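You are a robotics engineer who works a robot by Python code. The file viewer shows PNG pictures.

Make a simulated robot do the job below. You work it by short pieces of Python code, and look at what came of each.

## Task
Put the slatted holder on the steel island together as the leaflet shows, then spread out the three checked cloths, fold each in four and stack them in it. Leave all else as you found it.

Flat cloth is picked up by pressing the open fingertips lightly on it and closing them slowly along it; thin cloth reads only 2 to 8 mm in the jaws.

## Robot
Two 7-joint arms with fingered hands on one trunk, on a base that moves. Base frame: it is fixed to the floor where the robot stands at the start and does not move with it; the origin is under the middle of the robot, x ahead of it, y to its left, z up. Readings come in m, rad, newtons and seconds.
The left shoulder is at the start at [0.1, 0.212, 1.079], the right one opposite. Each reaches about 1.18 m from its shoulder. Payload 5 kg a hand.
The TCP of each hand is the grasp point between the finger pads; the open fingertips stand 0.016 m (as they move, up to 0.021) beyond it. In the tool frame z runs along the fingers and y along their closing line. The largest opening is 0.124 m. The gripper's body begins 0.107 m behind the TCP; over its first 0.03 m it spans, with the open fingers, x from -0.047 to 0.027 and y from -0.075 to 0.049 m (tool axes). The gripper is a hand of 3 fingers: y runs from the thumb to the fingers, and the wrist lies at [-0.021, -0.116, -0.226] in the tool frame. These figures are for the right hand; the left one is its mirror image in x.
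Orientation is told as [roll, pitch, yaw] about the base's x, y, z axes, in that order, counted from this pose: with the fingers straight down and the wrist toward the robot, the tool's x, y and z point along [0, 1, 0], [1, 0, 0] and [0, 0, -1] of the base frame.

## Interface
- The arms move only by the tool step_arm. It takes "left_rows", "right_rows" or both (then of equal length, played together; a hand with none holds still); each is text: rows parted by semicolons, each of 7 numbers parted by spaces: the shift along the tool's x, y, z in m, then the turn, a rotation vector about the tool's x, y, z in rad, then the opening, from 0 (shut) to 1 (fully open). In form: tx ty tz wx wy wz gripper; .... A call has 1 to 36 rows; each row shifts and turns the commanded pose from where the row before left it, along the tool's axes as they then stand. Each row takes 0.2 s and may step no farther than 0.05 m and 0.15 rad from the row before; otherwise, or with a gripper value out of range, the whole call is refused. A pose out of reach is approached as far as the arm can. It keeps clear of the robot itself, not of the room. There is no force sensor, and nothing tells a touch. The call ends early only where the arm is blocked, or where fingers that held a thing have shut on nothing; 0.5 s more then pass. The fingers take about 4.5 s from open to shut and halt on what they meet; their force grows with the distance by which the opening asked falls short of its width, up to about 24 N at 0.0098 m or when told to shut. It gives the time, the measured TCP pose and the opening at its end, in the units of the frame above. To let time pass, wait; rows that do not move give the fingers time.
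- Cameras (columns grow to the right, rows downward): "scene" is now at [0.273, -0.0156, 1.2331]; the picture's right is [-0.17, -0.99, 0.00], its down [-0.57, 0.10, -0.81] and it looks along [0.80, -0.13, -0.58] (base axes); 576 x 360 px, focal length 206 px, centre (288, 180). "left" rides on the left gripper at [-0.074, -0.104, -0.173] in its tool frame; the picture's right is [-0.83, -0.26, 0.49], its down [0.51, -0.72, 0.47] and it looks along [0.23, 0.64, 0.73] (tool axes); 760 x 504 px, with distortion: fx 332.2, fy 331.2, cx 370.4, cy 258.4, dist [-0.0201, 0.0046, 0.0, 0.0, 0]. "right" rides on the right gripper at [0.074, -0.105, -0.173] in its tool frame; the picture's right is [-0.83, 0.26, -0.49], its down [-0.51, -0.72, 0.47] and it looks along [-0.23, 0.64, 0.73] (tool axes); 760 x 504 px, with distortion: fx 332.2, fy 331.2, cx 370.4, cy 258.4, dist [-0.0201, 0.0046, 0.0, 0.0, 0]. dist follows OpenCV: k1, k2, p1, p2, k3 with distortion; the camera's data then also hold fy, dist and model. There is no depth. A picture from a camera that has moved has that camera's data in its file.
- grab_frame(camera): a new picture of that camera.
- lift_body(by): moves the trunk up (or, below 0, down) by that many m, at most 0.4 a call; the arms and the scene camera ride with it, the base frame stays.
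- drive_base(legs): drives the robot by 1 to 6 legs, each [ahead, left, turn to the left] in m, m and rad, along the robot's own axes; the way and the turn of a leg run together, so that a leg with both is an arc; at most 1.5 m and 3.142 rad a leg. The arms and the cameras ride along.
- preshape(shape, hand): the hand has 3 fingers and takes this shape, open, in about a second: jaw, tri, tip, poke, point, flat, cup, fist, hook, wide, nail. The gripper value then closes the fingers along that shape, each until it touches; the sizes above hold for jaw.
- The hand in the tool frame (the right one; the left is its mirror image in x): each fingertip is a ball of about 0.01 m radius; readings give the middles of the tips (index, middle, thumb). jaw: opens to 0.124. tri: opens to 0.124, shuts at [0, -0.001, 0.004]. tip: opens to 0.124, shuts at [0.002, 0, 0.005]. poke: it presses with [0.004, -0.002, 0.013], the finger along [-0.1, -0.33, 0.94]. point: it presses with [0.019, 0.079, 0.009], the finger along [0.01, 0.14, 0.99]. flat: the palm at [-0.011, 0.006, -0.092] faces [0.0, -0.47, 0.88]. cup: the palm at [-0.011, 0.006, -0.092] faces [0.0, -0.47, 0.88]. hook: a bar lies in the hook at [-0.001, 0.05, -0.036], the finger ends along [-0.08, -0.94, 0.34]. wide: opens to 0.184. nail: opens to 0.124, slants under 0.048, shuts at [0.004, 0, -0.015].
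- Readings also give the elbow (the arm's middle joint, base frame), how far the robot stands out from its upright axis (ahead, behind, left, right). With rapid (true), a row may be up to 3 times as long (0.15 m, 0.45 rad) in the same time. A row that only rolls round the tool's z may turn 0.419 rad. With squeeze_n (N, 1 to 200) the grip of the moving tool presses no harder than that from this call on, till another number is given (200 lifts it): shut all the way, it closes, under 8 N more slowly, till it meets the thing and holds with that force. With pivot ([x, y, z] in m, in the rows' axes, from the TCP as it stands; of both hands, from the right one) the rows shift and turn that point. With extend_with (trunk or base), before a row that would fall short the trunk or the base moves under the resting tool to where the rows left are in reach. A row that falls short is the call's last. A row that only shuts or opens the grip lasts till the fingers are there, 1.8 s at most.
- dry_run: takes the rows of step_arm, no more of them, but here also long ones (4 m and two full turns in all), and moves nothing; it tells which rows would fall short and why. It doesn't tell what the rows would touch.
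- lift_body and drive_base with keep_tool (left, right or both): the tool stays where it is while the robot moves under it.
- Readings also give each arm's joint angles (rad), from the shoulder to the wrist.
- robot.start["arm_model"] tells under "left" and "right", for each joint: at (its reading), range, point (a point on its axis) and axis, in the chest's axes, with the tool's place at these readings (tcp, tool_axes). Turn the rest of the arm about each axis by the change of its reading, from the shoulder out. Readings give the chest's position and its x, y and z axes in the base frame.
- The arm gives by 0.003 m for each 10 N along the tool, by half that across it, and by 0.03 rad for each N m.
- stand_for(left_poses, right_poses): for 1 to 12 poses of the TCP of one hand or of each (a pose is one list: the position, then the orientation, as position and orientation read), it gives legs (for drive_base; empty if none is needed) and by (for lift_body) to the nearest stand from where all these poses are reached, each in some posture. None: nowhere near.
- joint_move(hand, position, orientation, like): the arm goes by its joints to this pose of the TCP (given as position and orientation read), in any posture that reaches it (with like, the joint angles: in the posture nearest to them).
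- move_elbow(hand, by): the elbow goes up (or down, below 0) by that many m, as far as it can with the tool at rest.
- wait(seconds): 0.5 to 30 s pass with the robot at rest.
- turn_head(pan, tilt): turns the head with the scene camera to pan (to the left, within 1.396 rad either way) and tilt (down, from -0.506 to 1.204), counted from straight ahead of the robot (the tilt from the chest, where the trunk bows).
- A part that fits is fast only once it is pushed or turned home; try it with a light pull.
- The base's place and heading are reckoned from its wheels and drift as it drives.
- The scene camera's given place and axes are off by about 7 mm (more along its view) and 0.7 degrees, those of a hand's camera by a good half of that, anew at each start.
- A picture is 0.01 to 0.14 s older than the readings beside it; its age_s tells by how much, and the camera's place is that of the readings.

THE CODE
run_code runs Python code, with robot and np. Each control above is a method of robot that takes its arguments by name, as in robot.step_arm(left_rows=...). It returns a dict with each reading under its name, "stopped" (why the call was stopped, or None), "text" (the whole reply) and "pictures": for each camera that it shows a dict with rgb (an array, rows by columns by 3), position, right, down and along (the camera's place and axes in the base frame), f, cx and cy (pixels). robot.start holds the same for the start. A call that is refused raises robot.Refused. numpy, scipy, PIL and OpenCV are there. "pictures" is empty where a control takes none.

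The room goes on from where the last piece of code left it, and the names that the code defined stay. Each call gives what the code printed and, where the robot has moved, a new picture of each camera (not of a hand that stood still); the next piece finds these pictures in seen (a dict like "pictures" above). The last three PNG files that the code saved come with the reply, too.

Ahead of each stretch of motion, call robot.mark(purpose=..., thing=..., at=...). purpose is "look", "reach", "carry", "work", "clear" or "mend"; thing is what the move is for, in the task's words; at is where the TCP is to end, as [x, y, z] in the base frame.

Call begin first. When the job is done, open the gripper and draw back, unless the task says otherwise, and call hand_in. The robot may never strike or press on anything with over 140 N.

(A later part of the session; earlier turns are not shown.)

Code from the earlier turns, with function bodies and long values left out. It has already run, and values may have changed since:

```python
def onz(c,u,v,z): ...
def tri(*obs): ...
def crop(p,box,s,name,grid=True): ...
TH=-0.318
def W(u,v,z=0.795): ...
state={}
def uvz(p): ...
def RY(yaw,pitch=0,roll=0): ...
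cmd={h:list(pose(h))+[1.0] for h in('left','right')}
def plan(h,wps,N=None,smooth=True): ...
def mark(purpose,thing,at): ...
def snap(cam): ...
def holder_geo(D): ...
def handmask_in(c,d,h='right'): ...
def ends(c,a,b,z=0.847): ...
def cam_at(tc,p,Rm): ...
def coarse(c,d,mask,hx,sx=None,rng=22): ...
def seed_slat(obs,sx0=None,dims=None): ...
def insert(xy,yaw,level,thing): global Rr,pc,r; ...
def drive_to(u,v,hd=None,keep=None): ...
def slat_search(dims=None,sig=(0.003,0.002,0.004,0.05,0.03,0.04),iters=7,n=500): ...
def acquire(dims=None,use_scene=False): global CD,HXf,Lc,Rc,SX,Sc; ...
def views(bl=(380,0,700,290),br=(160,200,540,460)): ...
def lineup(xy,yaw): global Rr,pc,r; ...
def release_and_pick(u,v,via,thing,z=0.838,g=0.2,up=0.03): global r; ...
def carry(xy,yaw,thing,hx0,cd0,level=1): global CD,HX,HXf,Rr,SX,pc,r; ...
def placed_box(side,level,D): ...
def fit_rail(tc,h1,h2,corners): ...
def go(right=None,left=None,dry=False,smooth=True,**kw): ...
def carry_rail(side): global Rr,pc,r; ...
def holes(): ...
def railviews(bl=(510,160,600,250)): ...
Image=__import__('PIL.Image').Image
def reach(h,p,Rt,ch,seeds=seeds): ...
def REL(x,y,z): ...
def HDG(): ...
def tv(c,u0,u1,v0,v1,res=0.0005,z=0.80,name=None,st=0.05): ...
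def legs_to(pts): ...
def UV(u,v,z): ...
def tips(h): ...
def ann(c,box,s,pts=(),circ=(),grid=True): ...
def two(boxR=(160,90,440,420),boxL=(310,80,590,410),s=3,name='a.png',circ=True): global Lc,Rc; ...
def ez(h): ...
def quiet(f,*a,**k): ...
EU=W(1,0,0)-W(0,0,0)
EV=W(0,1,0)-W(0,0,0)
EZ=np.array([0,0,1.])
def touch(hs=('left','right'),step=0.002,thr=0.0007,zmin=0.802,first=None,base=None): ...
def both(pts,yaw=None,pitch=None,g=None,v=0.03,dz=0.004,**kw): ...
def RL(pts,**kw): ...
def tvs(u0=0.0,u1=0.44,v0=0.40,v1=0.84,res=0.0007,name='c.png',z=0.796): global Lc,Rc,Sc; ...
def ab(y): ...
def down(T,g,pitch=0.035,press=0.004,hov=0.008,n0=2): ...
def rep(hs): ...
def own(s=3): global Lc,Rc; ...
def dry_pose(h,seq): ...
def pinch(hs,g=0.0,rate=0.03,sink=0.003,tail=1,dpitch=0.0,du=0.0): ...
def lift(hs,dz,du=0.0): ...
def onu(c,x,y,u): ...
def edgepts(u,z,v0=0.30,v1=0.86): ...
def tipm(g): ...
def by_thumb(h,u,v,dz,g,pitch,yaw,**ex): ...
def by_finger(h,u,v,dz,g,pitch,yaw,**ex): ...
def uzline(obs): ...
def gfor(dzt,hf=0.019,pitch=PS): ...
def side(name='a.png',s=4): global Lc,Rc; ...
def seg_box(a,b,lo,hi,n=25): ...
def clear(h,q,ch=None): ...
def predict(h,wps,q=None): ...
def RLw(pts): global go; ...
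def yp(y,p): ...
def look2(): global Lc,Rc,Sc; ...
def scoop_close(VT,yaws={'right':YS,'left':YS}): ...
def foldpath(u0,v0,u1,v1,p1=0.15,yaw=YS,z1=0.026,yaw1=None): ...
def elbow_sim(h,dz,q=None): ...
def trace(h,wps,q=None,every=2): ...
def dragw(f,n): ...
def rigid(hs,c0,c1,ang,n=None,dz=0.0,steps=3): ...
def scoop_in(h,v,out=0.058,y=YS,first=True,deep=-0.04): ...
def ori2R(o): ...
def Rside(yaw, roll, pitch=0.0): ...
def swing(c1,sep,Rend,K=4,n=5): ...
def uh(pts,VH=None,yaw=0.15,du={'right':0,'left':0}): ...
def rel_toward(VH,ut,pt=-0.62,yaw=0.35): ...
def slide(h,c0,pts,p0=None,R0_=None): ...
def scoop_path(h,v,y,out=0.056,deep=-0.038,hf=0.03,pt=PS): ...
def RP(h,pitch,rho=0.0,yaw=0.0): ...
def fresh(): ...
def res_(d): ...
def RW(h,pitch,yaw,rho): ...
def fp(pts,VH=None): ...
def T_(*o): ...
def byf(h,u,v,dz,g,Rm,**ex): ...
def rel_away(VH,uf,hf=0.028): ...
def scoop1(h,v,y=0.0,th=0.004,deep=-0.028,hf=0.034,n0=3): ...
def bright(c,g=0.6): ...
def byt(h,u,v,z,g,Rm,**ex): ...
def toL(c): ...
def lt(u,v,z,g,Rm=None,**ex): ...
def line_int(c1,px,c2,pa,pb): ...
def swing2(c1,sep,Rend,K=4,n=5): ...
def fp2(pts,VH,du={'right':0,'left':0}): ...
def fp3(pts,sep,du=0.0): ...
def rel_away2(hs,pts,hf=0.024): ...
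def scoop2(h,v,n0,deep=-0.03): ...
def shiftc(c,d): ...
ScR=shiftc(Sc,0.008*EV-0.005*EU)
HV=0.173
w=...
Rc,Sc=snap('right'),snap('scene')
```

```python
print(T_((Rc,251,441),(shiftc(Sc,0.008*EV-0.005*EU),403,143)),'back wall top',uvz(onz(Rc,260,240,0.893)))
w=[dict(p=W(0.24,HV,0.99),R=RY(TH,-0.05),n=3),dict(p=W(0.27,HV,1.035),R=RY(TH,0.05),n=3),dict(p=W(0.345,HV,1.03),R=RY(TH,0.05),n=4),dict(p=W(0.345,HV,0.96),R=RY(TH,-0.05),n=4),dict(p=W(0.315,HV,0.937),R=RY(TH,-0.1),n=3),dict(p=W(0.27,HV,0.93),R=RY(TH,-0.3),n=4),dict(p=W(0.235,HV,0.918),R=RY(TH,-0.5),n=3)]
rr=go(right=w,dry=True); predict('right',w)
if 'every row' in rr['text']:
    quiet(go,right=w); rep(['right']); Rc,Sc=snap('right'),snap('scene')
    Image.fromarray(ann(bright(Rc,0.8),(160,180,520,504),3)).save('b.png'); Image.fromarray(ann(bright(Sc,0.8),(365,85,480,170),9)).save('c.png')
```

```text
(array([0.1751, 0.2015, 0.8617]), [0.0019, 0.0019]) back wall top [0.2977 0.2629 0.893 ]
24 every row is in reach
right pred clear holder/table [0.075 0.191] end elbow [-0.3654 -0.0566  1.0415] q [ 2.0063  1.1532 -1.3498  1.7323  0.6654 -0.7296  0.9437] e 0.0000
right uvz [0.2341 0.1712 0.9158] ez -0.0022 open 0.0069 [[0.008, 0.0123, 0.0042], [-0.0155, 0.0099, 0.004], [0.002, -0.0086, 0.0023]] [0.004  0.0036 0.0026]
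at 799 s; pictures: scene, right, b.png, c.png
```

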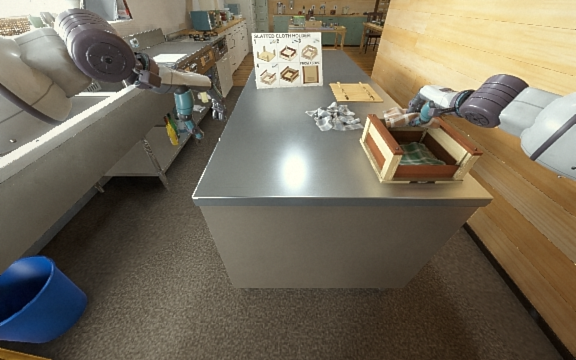

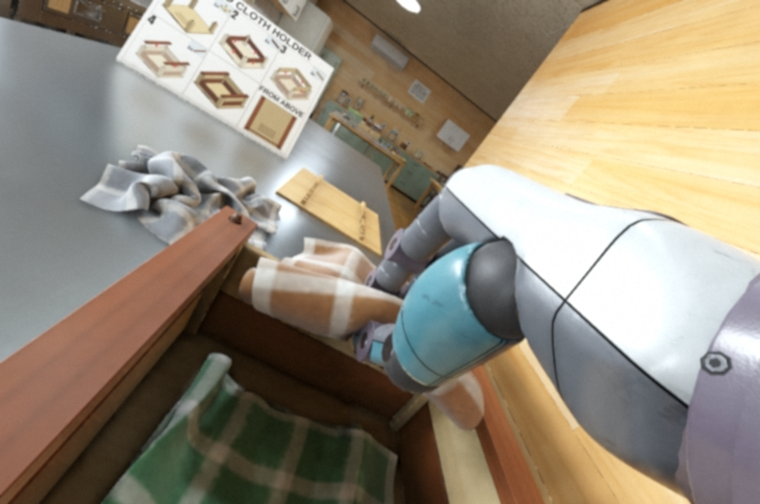

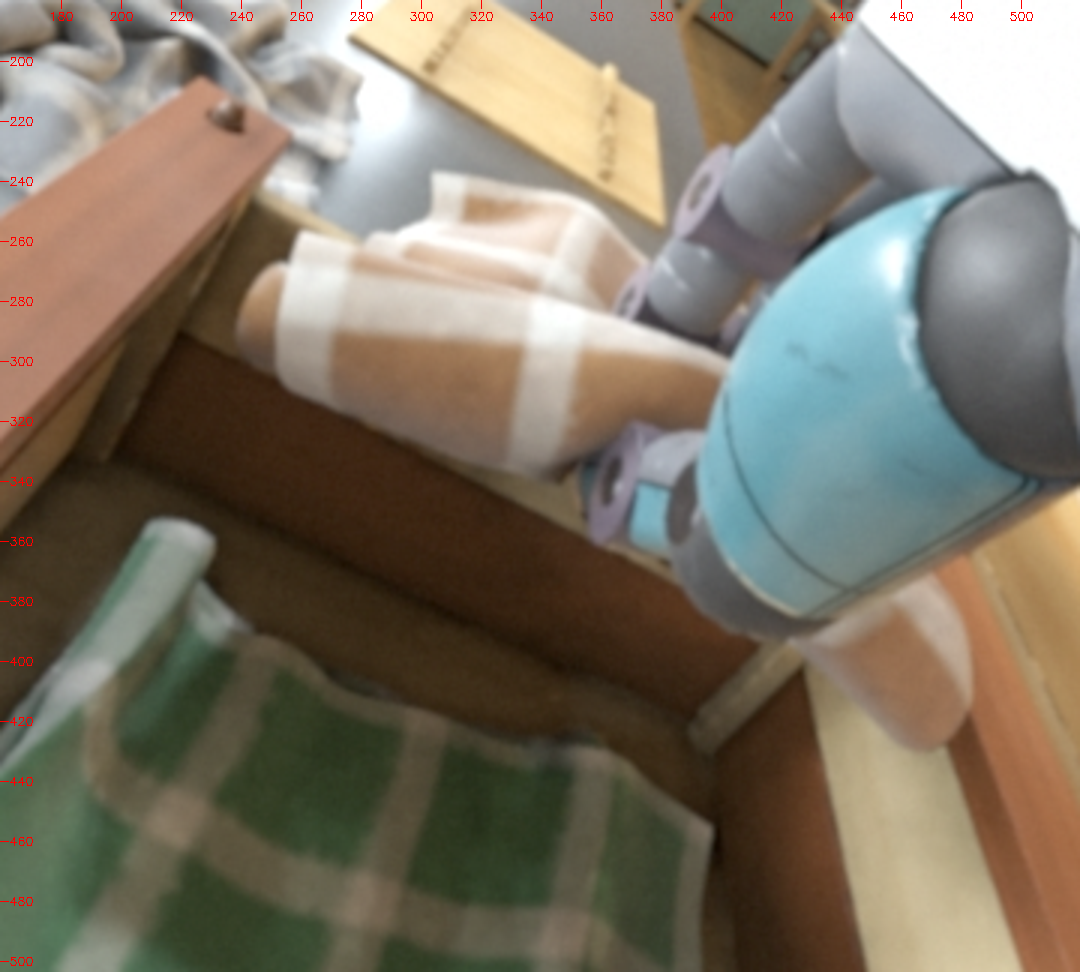

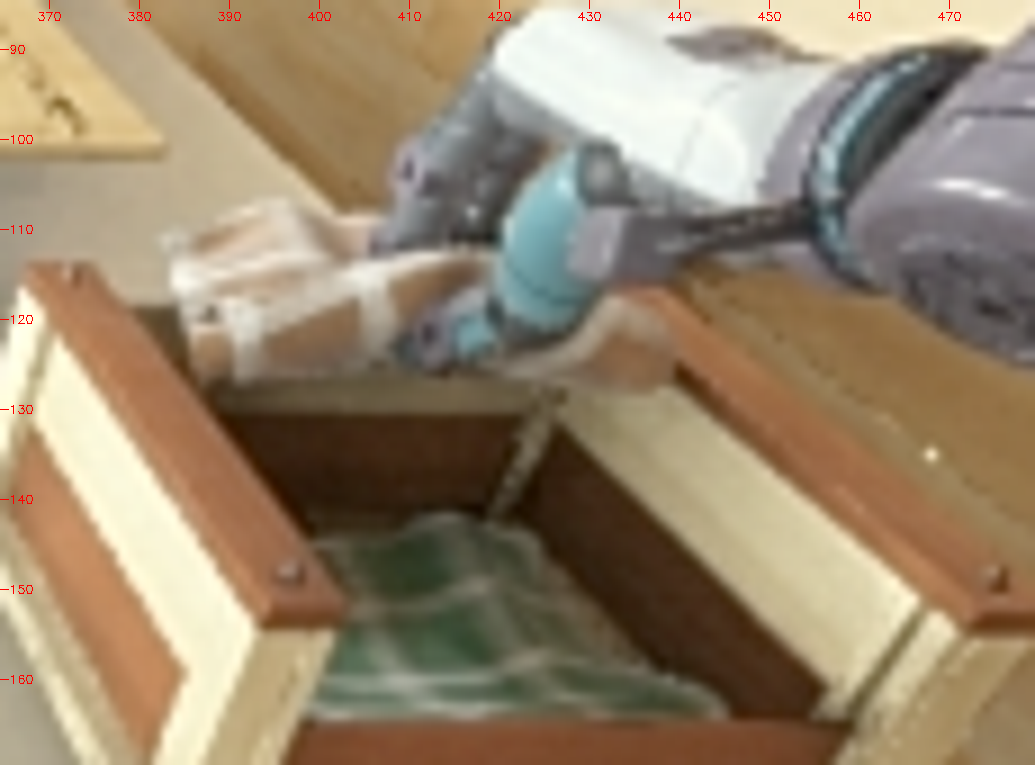

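```python
import inspect
Sa=snap('scene');Ra=snap('right');La=snap('left')
Image.fromarray(Ra['rgb']).save('ra.png')
Image.fromarray(La['rgb']).save('la.png')
Image.fromarray(Sa['rgb']).resize((1152,720),Image.LANCZOS).save('sa.png')
```

```text
at 799 s; pictures: ra.png, la.png, sa.png
```

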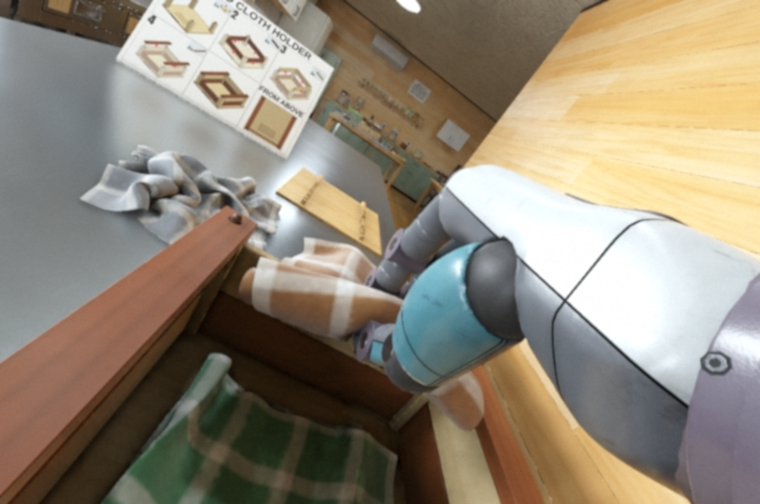

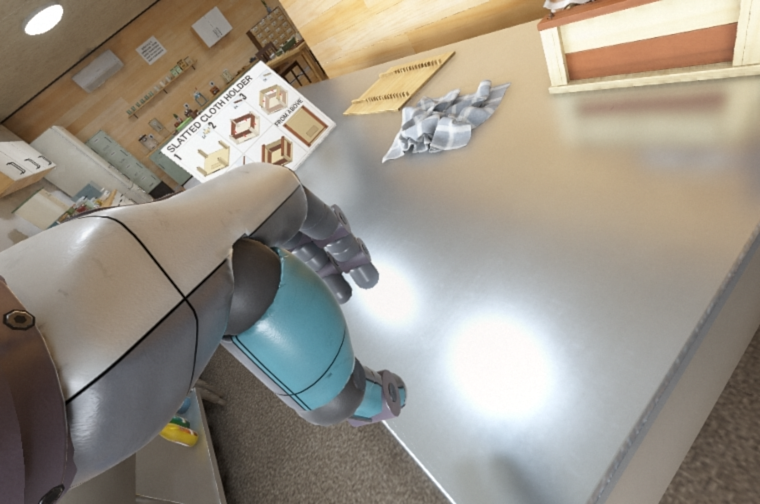

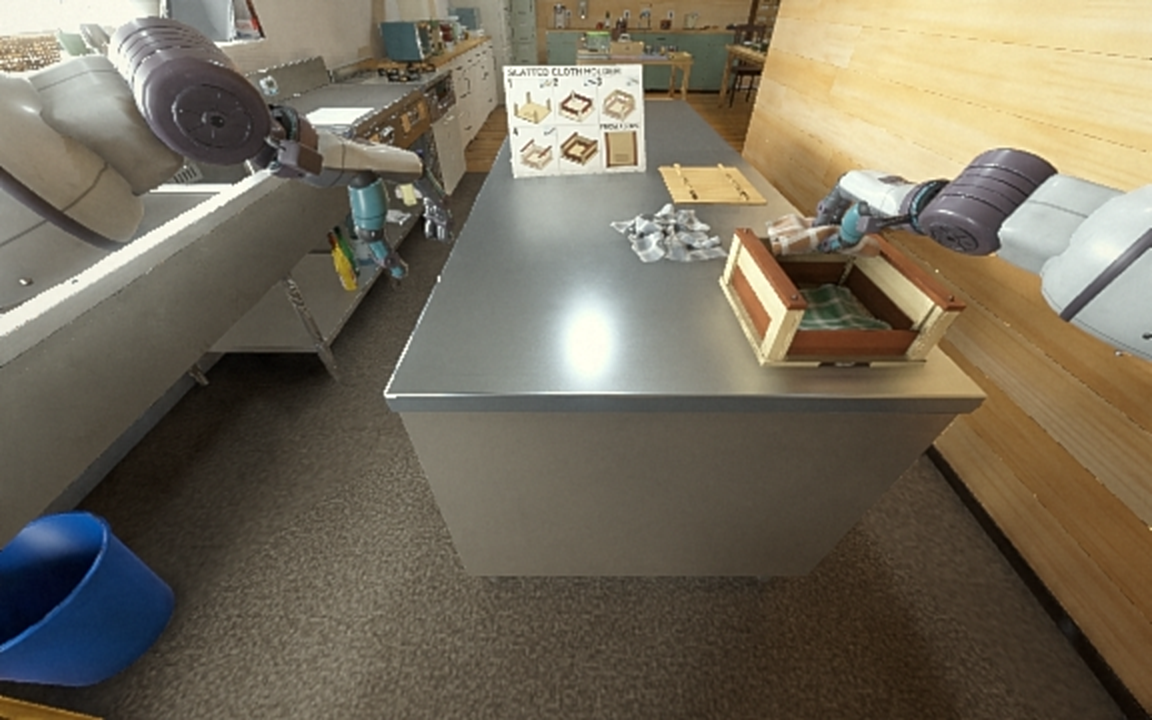

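```python
mark('carry','brown checked cloth into the holder',W(0.185,HV,0.882))
go(right=[dict(p=W(0.185,HV+0.001,0.882),R=RY(TH,-0.46),n=6)])
Sa=snap('scene');Ra=snap('right')
crop(Sa,(350,85,500,195),6,'sa.png')
```

```text
right t 800.2 p [ 0.8633 -0.0976  0.8811] uv [0.1839 0.1715] ori [ 0.006 -0.462 -0.323] open 0.0069 err [-0.0018 -0.002  -0.0009] aerr [ 0.0045 -0.0036 -0.0023] q [1.927, 1.236, -1.333, 1.852, 0.618, -0.745, 1.011]
at 800 s; pictures: scene, right, sa.png
```

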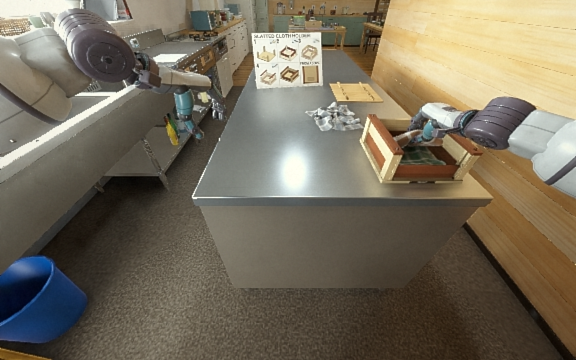

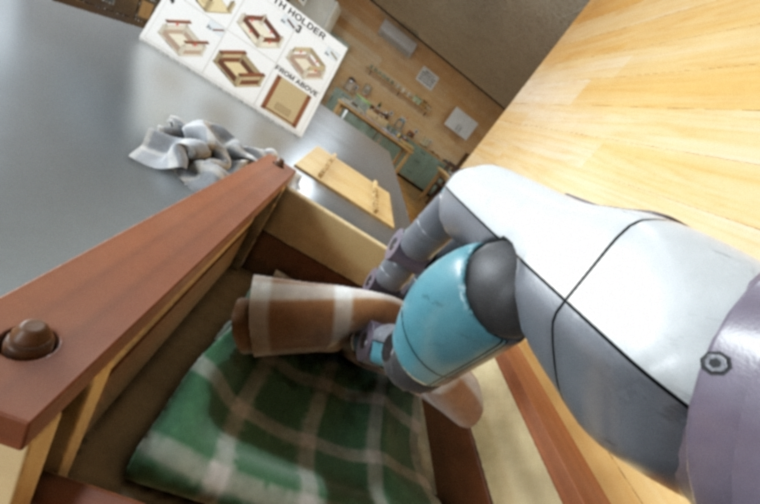

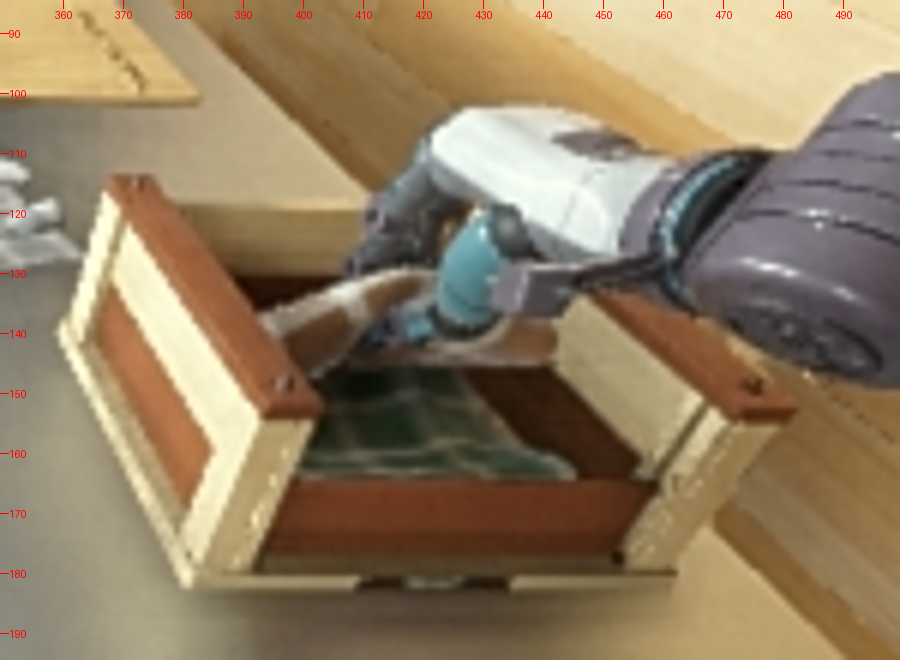

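```python
mark('carry','brown checked cloth into the holder',W(0.149,HV,0.857))
go(right=[dict(p=W(0.149,HV+0.001,0.858),R=RY(TH,-0.35),n=6)])
Sa=snap('scene');Ra=snap('right')
crop(Sa,(350,85,500,195),6,'sa.png')
Image.fromarray(ann(Ra,(120,200,520,504),2)).save('ra.png')
```

```text
right t 801.9 p [ 0.8285 -0.086   0.8563] uv [0.1472 0.1716] ori [ 0.003 -0.349 -0.321] open 0.0069 err [-0.0024 -0.0017 -0.0017] aerr [ 0.003   0.0001 -0.002 ] q [1.962, 1.271, -1.386, 1.902, 0.733, -0.806, 0.955]
at 802 s; pictures: scene, right, sa.png, ra.png
```

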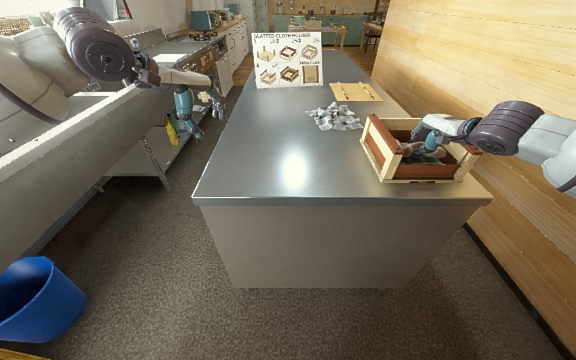

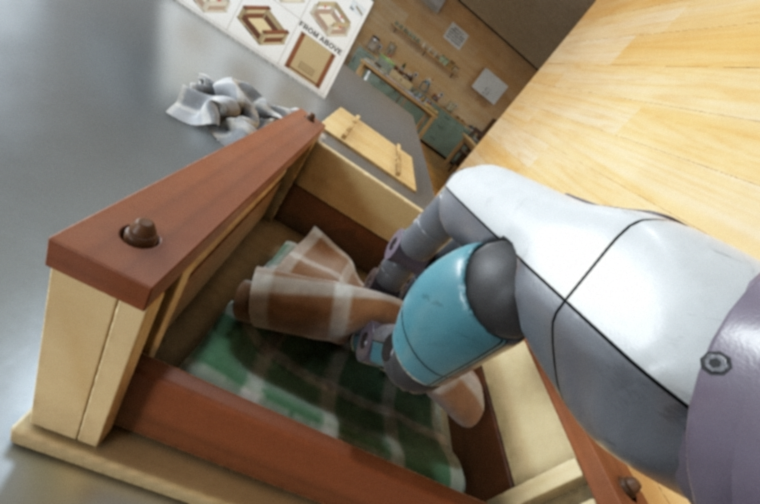

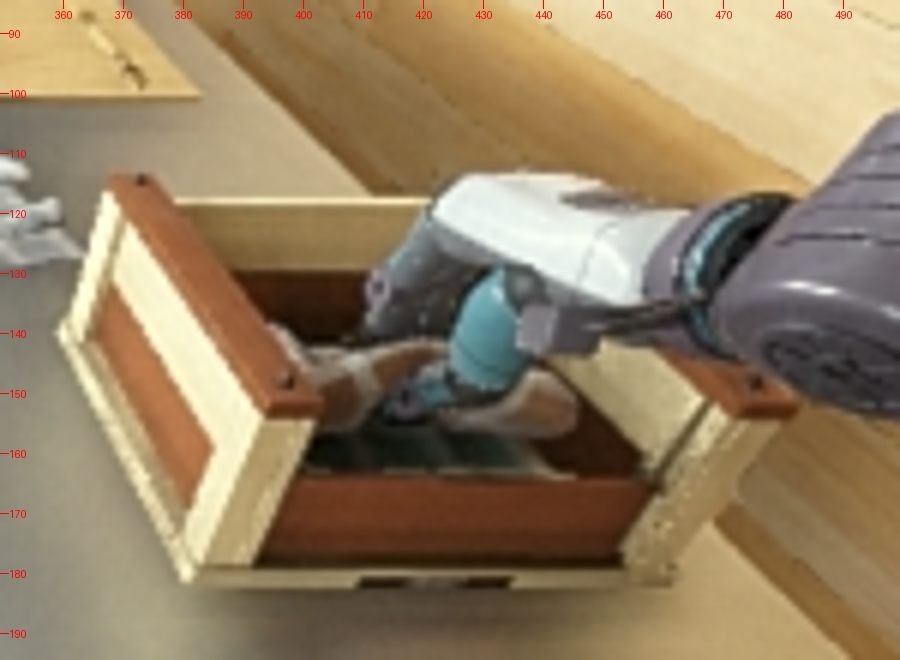

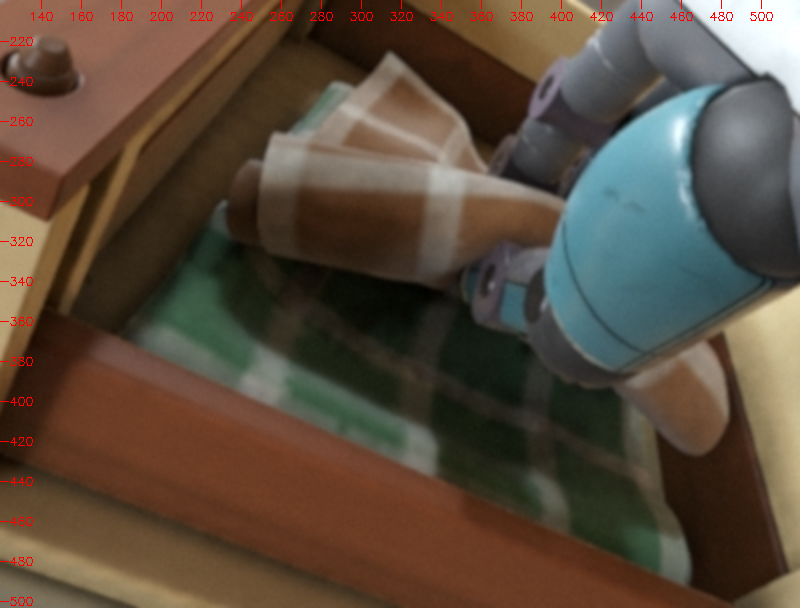

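```python
mark('clear','brown checked cloth',W(0.15,HV,0.96))
w=[dict(p=cmd['right'][0]-0.002*EU-0.004*EZ,g=0.16,n=1),dict(n=2),byt('right',0.118,HV,0.848,0.3,RY(TH,-0.35),n=3),byt('right',0.099,HV,0.856,0.42,RY(TH,-0.3),n=3),dict(n=1)]
go(right=w,smooth=False)
Sa=snap('scene');Ra=snap('right')
crop(Sa,(350,85,500,195),6,'sa.png')
Image.fromarray(ann(Ra,(120,200,520,504),2)).save('ra.png')
```

```text
right t 804.3 p [ 0.8138 -0.0821  0.868 ] uv [0.132  0.1707] ori [ 0.002 -0.299 -0.318] open 0.0503 err [-0.0015 -0.0019 -0.0016] aerr [0.0021 0.0004 0.0006] q [1.988, 1.286, -1.374, 1.922, 0.829, -0.862, 0.888]
at 804 s; pictures: scene, right, sa.png, ra.png
```

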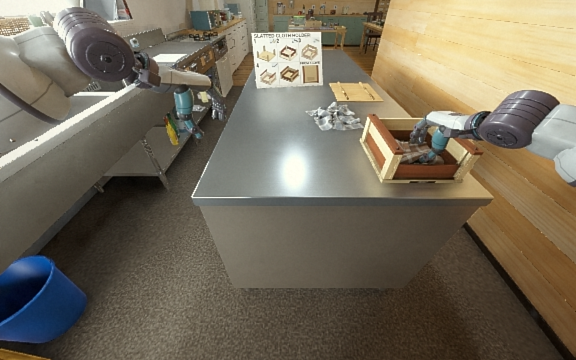

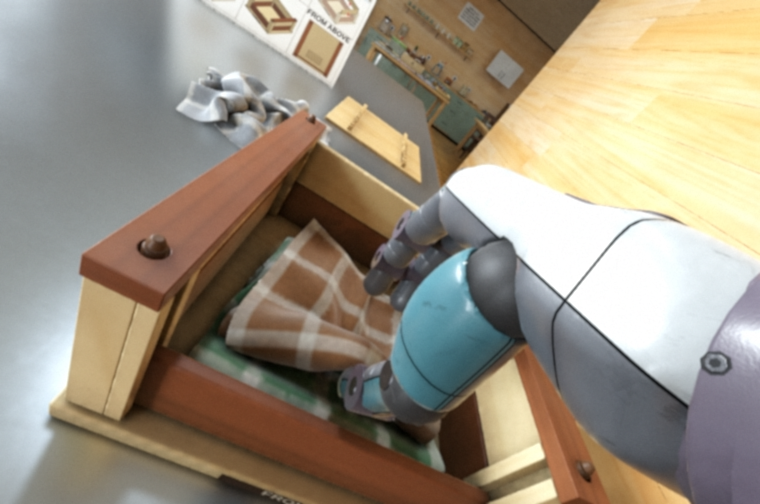

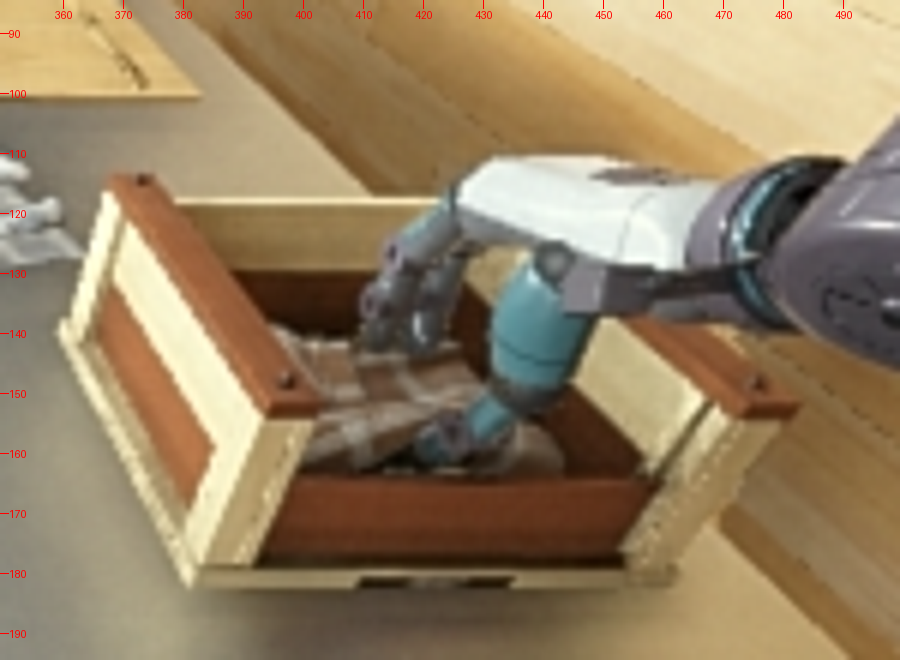

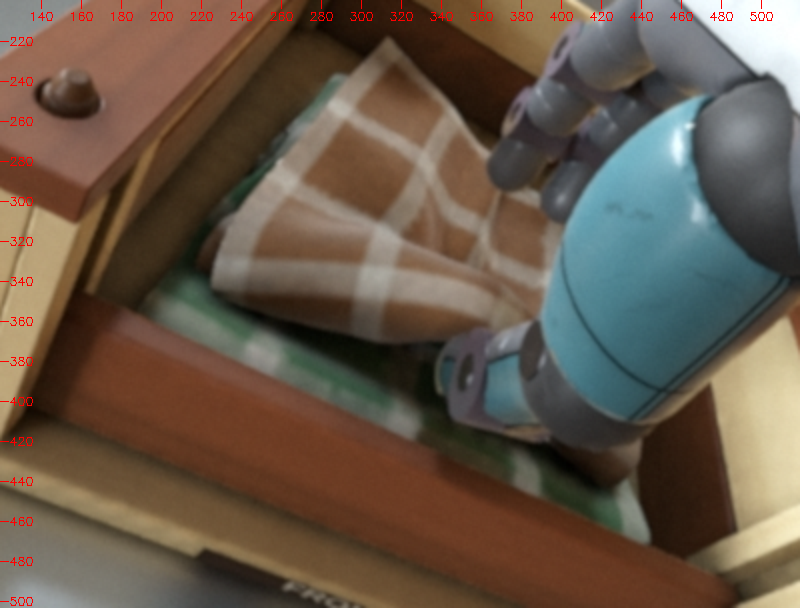

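```python
go(right=[byt('right',0.094,HV,0.89,0.42,RY(TH,-0.25),n=3),byt('right',0.095,HV,0.96,0.42,RY(TH,-0.1),n=4)])
Sa=snap('scene');Ra=snap('right')
crop(Sa,(350,85,500,195),6,'sa.png')
Image.fromarray(ann(Ra,(160,240,560,504),2)).save('ra.png')
Image.fromarray(bright(tv(Ra,0.04,0.32,0.03,0.32,0.0005,z=0.835))).save('rb.png') if False else tv(Ra,0.04,0.32,0.03,0.32,0.0005,z=0.835,name='rb.png')
```

```text
right t 806.1 p [ 0.8119 -0.0811  0.9646] uv [0.1299 0.1711] ori [ 0.005 -0.099 -0.316] open 0.0504 err [-0.0015 -0.0015 -0.002 ] aerr [ 0.005  -0.0006  0.0025] q [2.155, 1.201, -1.302, 1.799, 1.18, -1.171, 0.642]
at 806 s; pictures: scene, right, sa.png, ra.png, rb.png
```

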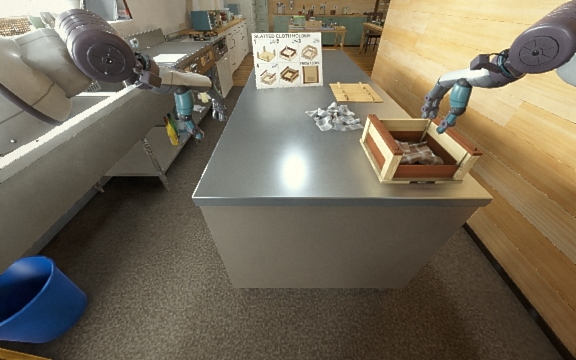

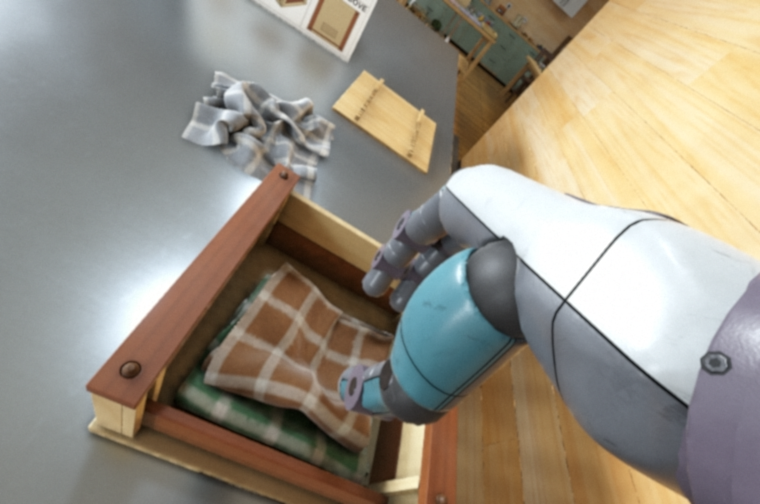

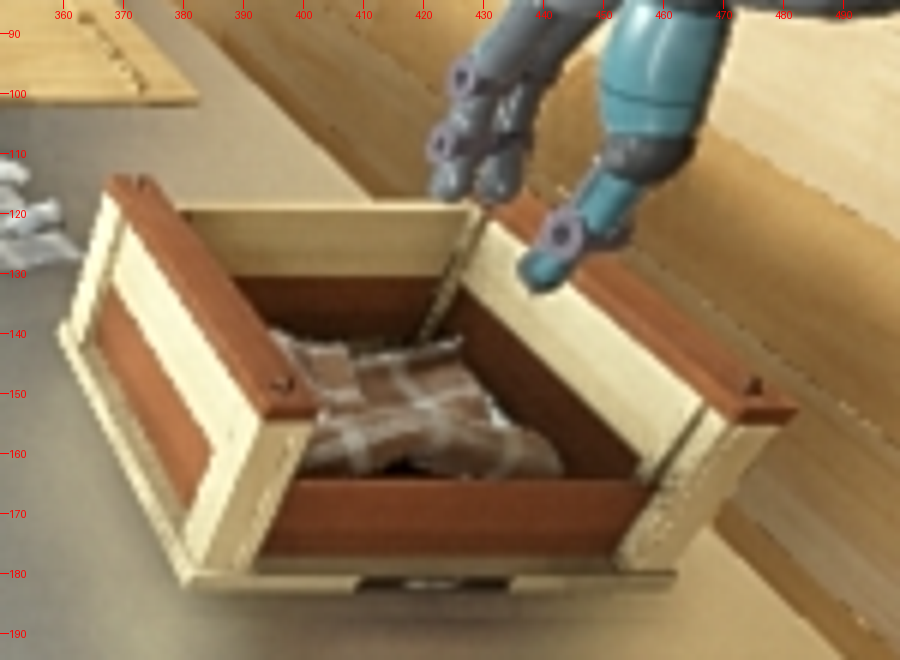

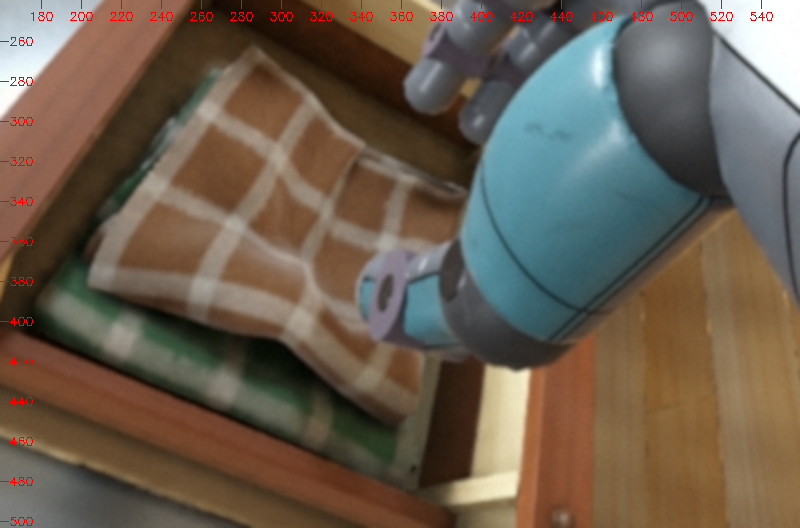

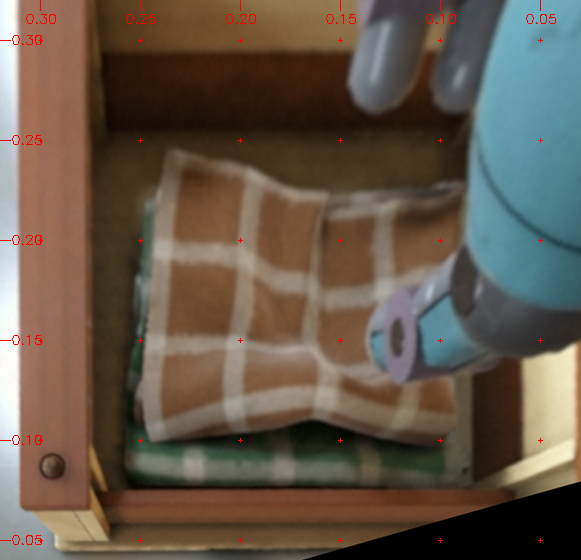

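```python
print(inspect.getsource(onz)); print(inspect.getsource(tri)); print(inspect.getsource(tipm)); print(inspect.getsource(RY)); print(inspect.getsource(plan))
for px in [(463,223),(520,272),(575,322)]:
    print(uvz(onz(Sa,px,0.0)))
print({k:(v if k not in('pictures','text') else None) for k,v in state.items()})
for g in (0.3,0.45,0.6,0.7,0.8): print(g,tipm(g))
```

```text
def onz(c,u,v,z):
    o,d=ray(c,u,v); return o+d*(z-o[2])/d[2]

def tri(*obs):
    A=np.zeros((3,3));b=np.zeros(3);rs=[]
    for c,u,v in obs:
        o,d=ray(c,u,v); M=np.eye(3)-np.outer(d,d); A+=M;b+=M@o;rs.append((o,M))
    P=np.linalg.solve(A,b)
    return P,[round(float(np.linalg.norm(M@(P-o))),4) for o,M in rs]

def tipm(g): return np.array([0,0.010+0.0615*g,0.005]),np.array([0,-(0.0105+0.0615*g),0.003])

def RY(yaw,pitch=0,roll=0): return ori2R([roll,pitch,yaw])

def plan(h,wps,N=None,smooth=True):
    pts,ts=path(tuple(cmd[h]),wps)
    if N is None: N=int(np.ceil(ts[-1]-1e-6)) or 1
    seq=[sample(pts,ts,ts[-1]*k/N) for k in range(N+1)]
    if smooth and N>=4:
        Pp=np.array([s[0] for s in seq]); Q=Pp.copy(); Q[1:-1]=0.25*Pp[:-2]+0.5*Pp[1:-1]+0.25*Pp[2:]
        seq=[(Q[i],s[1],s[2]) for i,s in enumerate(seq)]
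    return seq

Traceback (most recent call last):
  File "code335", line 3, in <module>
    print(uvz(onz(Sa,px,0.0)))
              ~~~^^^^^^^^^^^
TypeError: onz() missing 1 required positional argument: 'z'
at 806 s; pictures: none, as the robot has not moved
```

```python
for px in [(463,223),(520,272),(575,322)]:
    print(uvz(onz(Sa,*px,0.0)))
print({k:v for k,v in state.items() if k not in('pictures','text')})
# crossings: right cam px, scene px
for nm,a,b in [('farleft',(288,263),(395.5,139.5)),('x near-left',(261,389),(408,157)),('near right',(361,451),(443,163)),('near mid',(300,409),(417,160))]:
    P,e=tri((Ra,*a),(Sa,*b)); print(nm,uvz(P),e)
Rb1=Ra;Sb1=Sa
for y in (1.2,1.45):
    r_=go(right=[dict(p=W(0.17,0.165,0.93),R=RY(TH+y,0),g=0.45,n=12),dict(p=W(0.17,0.165,0.836),n=4)],dry=True)
    print({k:v for k,v in r_.items() if k not in('pictures','text')})
```

```text
[ 0.5036 -0.6938  0.    ]
[ 0.1455 -0.8069  0.    ]
[-0.1079 -0.871   0.    ]
{'stopped': None, 't': 806.1, 'left_position': [0.9799, 0.5259, 0.9688], 'left_orientation': [0.003, -0.204, -0.819], 'left_opening': 0.0612, 'left_shape': 'jaw', 'left_fingertips': [[-0.0088, 0.0403, 0.0049], [0.0159, 0.0413, 0.0048], [0.0005, -0.0421, 0.004]], 'left_joint angles': [2.026, 1.068, -1.157, 1.95, 1.269, -1.047, 0.403], 'left_elbow': [0.691, 1.0349, 1.0479], 'right_position': [0.8119, -0.0811, 0.9646], 'right_orientation': [0.005, -0.099, -0.316], 'right_opening': 0.0504, 'right_shape': 'jaw', 'right_fingertips': [[0.0089, 0.0365, 0.0053], [-0.0159, 0.0358, 0.0047], [-0.0002, -0.0365, 0.0025]], 'right_joint angles': [2.155, 1.201, -1.302, 1.799, 1.18, -1.171, 0.642], 'right_elbow': [0.25, -0.1471, 1.08], 'trunk travel left (down, up)': [-0.268, 0.296], 'robot x, y, heading': [0.1597, 0.5612, -0.315], 'stands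 out': [0.9, 0.3, 0.71, 0.73], 'chest position': [0.2399, 0.5357, 1.0928], 'chest axes': [[0.7648, -0.2496, -0.594], [0.3101, 0.9507, -0.0002], [0.5648, -0.184, 0.8044]], 'head pan, tilt': [0.002, 0.721], 'arm_model': {'left': {'at': [1.5043, 1.03446, -0.45239, 2.40646, 1.06919, -1.83033, 0.95103], 'range': [[-1.15192, 2.96706], [-0.40143, 2.56563], [-2.56563, 2.56563], [0.03491, 2.51327], [-2.86234, 2.86234], [-2.00713, 2.00713], [-3.00197, 3.00197]], 'point': [[0.02, 0.1279, 0.0], [0.02, 0.2117, 0.0], [0.0932, 0.3351, -0.0049], [0.2795, 0.6149, 0.0151], [0.2911, 0.5184, 0.1238], [0.2651, 0.282, 0.307], [0.3179, 0.2822, 0.2917]], 'axis': [[0.0, -1.0, 0.0], [0.0665, 0.0, 0.9978], [-0.5098, -0.8596, 0.0339], [0.7424, -0.4596, -0.4875], [0.0866, 0.7874, -0.6104], [-0.2256, -0.5813, -0.7818], [-0.9601, -0.0036, 0.2797]], 'slides': [False, False, False, False, False, False, False], 'tcp': [0.4929, 0.2615, 0.1957], 'tool_axes': [[-0.0036, 1.0, 0.0005], [0.8012, 0.0025, 0.5984], [0.5984, 0.0026, -0.8012]], 'ax': array([[ 0.    , -1.    ,  0.    ],
       [ 0.0665,  0.    ,  0.9978],
       [-0.5098, -0.8596,  0.0339],
       [ 0.7424, -0.4596, -0.4875],
       [ 0.0866,  0.7874, -0.6104],
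       [-0.2256, -0.5813, -0.7818],
       [-0.9601, -0.0036,  0.2797]]), 'pt': array([[ 0.02  ,  0.1279,  0.    ],
       [ 0.02  ,  0.2117,  0.    ],
       [ 0.0932,  0.3351, -0.0049],
       [ 0.2795,  0.6149,  0.0151],
       [ 0.2911,  0.5184,  0.1238],
       [ 0.2651,  0.282 ,  0.307 ],
       [ 0.3179,  0.2822,  0.2917]])}, 'right': {'at': [1.63485, 1.12347, -0.45501, 2.28237, -1.9319, 1.79455, -2.29633], 'range': [[-1.15192, 2.96706], [-0.40143, 2.56563], [-2.56563, 2.56563], [0.03491, 2.51327], [-2.86234, 2.86234], [-2.00713, 2.00713], [-3.00197, 3.00197]], 'point': [[0.02, -0.128, 0.0], [0.02, -0.2117, 0.0], [0.082, -0.3411, 0.004], [0.2387, -0.6362, 0.0463], [0.2547, -0.5527, 0.1648], [0.2469, -0.3327, 0.369], [0.2995, -0.3327, 0.3531]], 'axis': [[0.0, -1.0, 0.0], [0.064, 0.0, -0.9979], [0.4317, -0.9016, 0.0277], [-0.8363, -0.3886, 0.3868], [-0.026, 0.7327, 0.68], [-0.2168, 0.6599, -0.7194], [0.9573, -0.0006, -0.2891]], 'slides': [False, False, False, False, False, False, False], 'tcp': [0.4735, -0.3117, 0.2553], 'tool_axes': [[-0.0008, 1.0, -0.0048], [0.807, 0.0035, 0.5906], [0.5906, -0.0034, -0.807]], 'ax': array([[ 0.    , -1.    ,  0.    ],
       [ 0.064 ,  0.    , -0.9979],
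       [ 0.4317, -0.9016,  0.0277],
       [-0.8363, -0.3886,  0.3868],
       [-0.026 ,  0.7327,  0.68  ],
       [-0.2168,  0.6599, -0.7194],
       [ 0.9573, -0.0006, -0.2891]]), 'pt': array([[ 0.02  , -0.128 ,  0.    ],
       [ 0.02  , -0.2117,  0.    ],
       [ 0.082 , -0.3411,  0.004 ],
       [ 0.2387, -0.6362,  0.0463],
       [ 0.2547, -0.5527,  0.1648],
       [ 0.2469, -0.3327,  0.369 ],
       [ 0.2995, -0.3327,  0.3531]])}}, "right joints allow a turn about the tool's z of": [2.618, -3.316], "left joints allow a turn about the tool's z of": [3.316, -2.618], 'stopped in row 5 (right hand)': 'the held thing left the tool; the commanded pose is now the measured one', 'stopped in row 7 (left hand)': 'the held thing left the tool; the commanded pose is now the measured one', 'stopped in row 6 (right hand)': 'the held thing left the tool; the commanded pose is now the measured one', 'stopped in row 17 (right hand)': 'the arm was blocked; the commanded pose is now the measured one', 'taken': '', 'every row is in reach': '', 'right fingertips at the last pose, as now bent (base frame)': [[0.831, 0.286, 0.826], [0.832, 0.262, 0.827], [0.765, 0.276, 0.778]]}
farleft [0.1974 0.2276 0.8779] [0.013, 0.013]
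x near-left [0.1065 0.206  0.8569] [0.0022, 0.0022]
near right [0.0971 0.0998 0.8427] [0.0014, 0.0014]
near mid [0.1111 0.1681 0.8419] [0.0037, 0.0037]
16 every row is in reach
{'stopped': None, 'every row is in reach': '', 'right fingertips at the last pose, as now bent (base frame)': [[0.862, -0.067, 0.83], [0.882, -0.083, 0.83], [0.823, -0.13, 0.832]]}
17 every row is in reach
{'stopped': None, 'every row is in reach': '', 'right fingertips at the last pose, as now bent (base frame)': [[0.854, -0.065, 0.829], [0.876, -0.075, 0.829], [0.831, -0.135, 0.831]]}
at 806 s; pictures: scene
```

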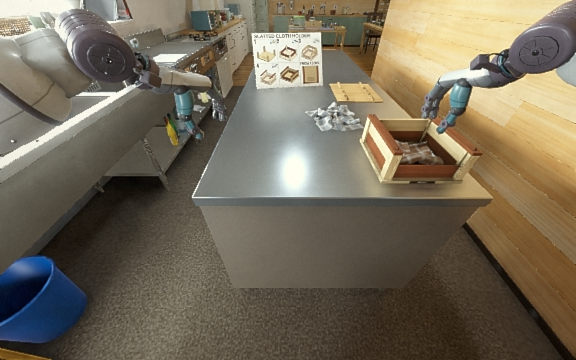

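```python
mark('work','smooth the brown checked cloth in the holder',W(0.18,0.163,0.885))
go(right=[dict(p=W(0.165,0.166,0.94),R=RY(TH+1.05,0),g=0.42,n=7),dict(p=W(0.18,0.163,0.885),R=RY(TH+1.5,0),g=0.42,n=4)])
Sa=snap('scene');Ra=snap('right')
crop(Sa,(350,85,500,195),6,'sa.png')
tv(Ra,0.04,0.32,0.03,0.32,0.0005,z=0.835,name='rb.png')
Image.fromarray(ann(Ra,(120,200,520,504),2)).save('ra.png')
```

```text
right t 809.3 p [ 0.8552 -0.1054  0.8835] uv [0.1786 0.1616] ori [ 0.001 -0.007  1.185] open 0.0505 err [-0.0017 -0.0009 -0.0015] aerr [ 0.0069 -0.0017  0.003 ] q [2.084, 0.843, -1.236, 0.976, 2.007, -1.59, -1.342]
at 809 s; pictures: scene, right, sa.png, rb.png, ra.png
```

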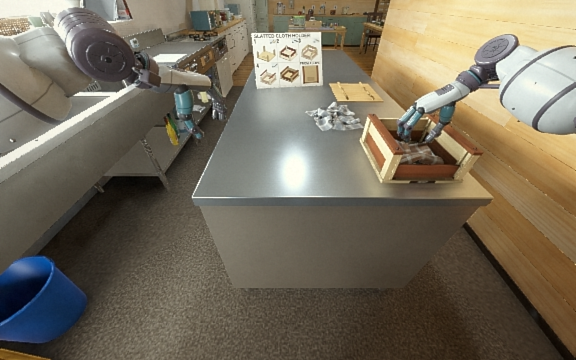

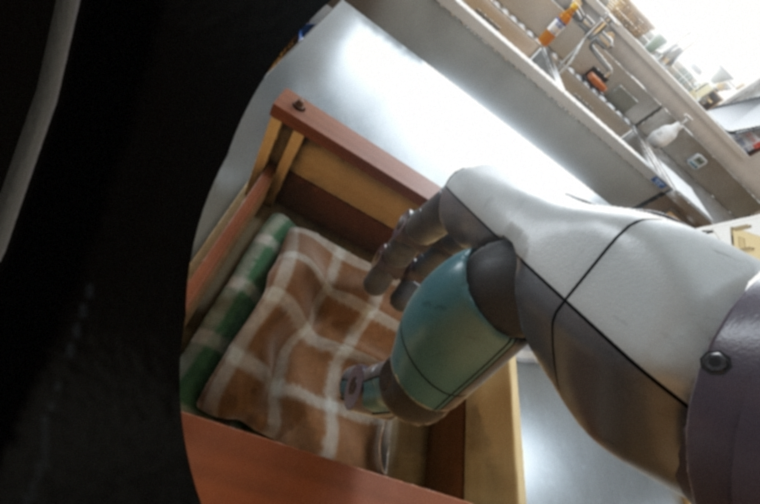

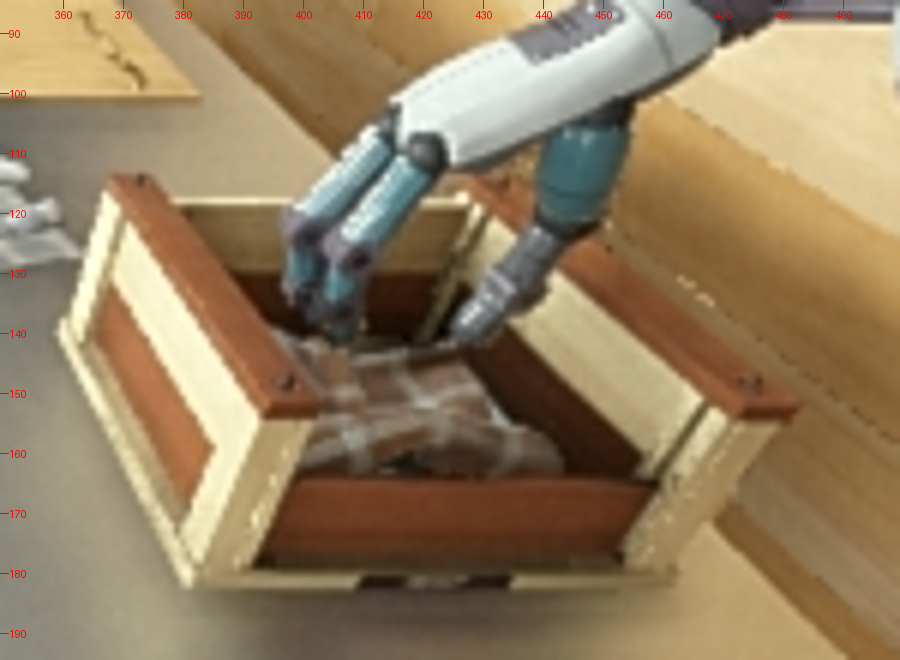

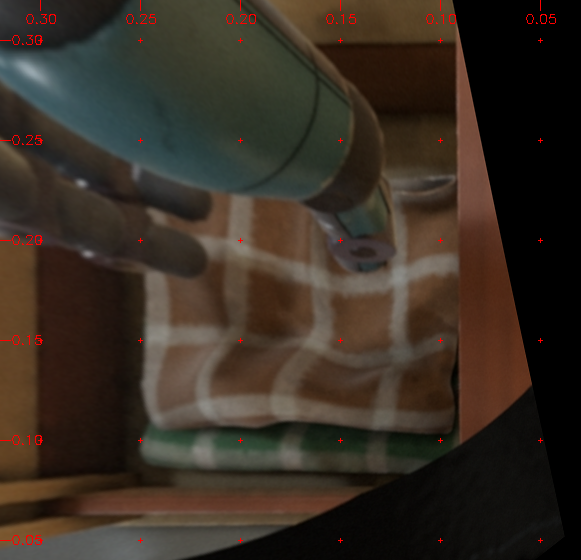

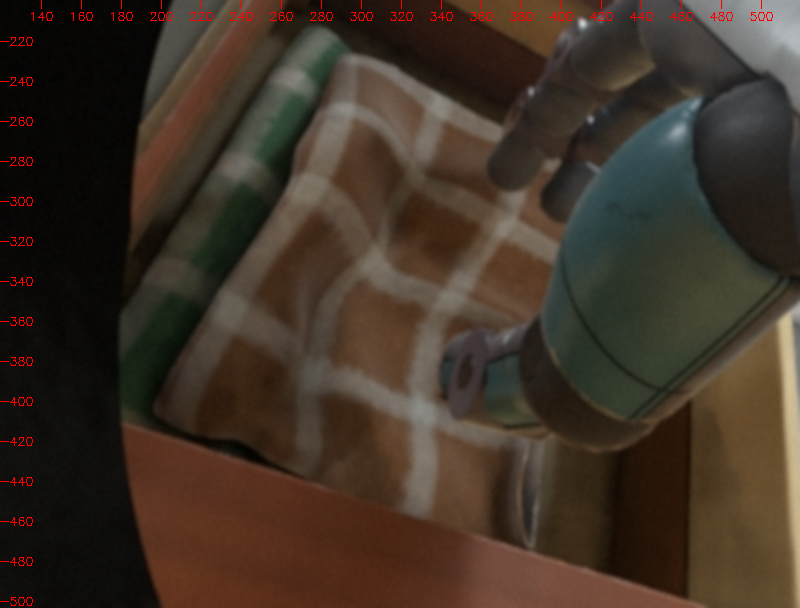

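```python
prs={'A0':((262.5,390),(292.5,256)),'A1':((277.5,351),(327.5,289)),'A2':((300,320),(373.5,314)),'B0':((310,402.5),(275,294)),'B1':((315,372.5),(307.5,332.5)),'B2':((321,351),(344,349)),'C0':((347.5,427.5),(236,355)),'C2':((355,362.5),(331.5,405)),'nr':((361,451),(197,404))}
for k,(a,b) in prs.items():
    P,e=tri((Rb1,*a),(Ra,*b)); print(k,uvz(P),e)
Rb2=Ra
```

```text
A0 [0.112  0.2031 0.8499] [0.0046, 0.0046]
A1 [0.1522 0.2025 0.8332] [0.0018, 0.0018]
A2 [0.192  0.1962 0.8379] [0.004, 0.004]
B0 [0.1132 0.1645 0.8594] [0.0026, 0.0026]
B1 [0.149  0.1616 0.8334] [0.0015, 0.0015]
B2 [0.1781 0.1623 0.8285] [0.0047, 0.0047]
C0 [0.1094 0.123  0.851 ] [0.0015, 0.0015]
C2 [0.1829 0.1223 0.8266] [0.0027, 0.0027]
nr [0.1029 0.0958 0.8309] [0.0016, 0.0016]
at 809 s; pictures: none, as the robot has not moved
```

```python
Rs=RY(TH+1.52,0)
go(right=[dict(p=W(0.195,0.162,0.85),R=Rs,g=0.42,n=3),dict(p=W(0.195,0.162,0.8365),n=3),dict(n=1),dict(g=0.66,n=6),dict(n=1),dict(p=W(0.19,0.162,0.872),n=3)],smooth=False)
Sa=snap('scene');Ra=snap('right')
crop(Sa,(350,85,500,195),6,'sa.png')
tv(Ra,0.04,0.32,0.03,0.32,0.0005,z=0.83,name='rb.png')
Image.fromarray(ann(Ra,(120,200,520,504),2)).save('ra.png')
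```

```text
right t 814.2 p [ 0.864  -0.1105  0.8701] uv [0.1886 0.1595] ori [0.002 0.002 1.197] open 0.0804 err [-0.0021 -0.002  -0.0019] aerr [-0.0011  0.0026 -0.005 ] q [2.077, 0.812, -1.237, 0.92, 1.99, -1.599, -1.382]
at 814 s; pictures: scene, right, sa.png, rb.png, ra.png
```

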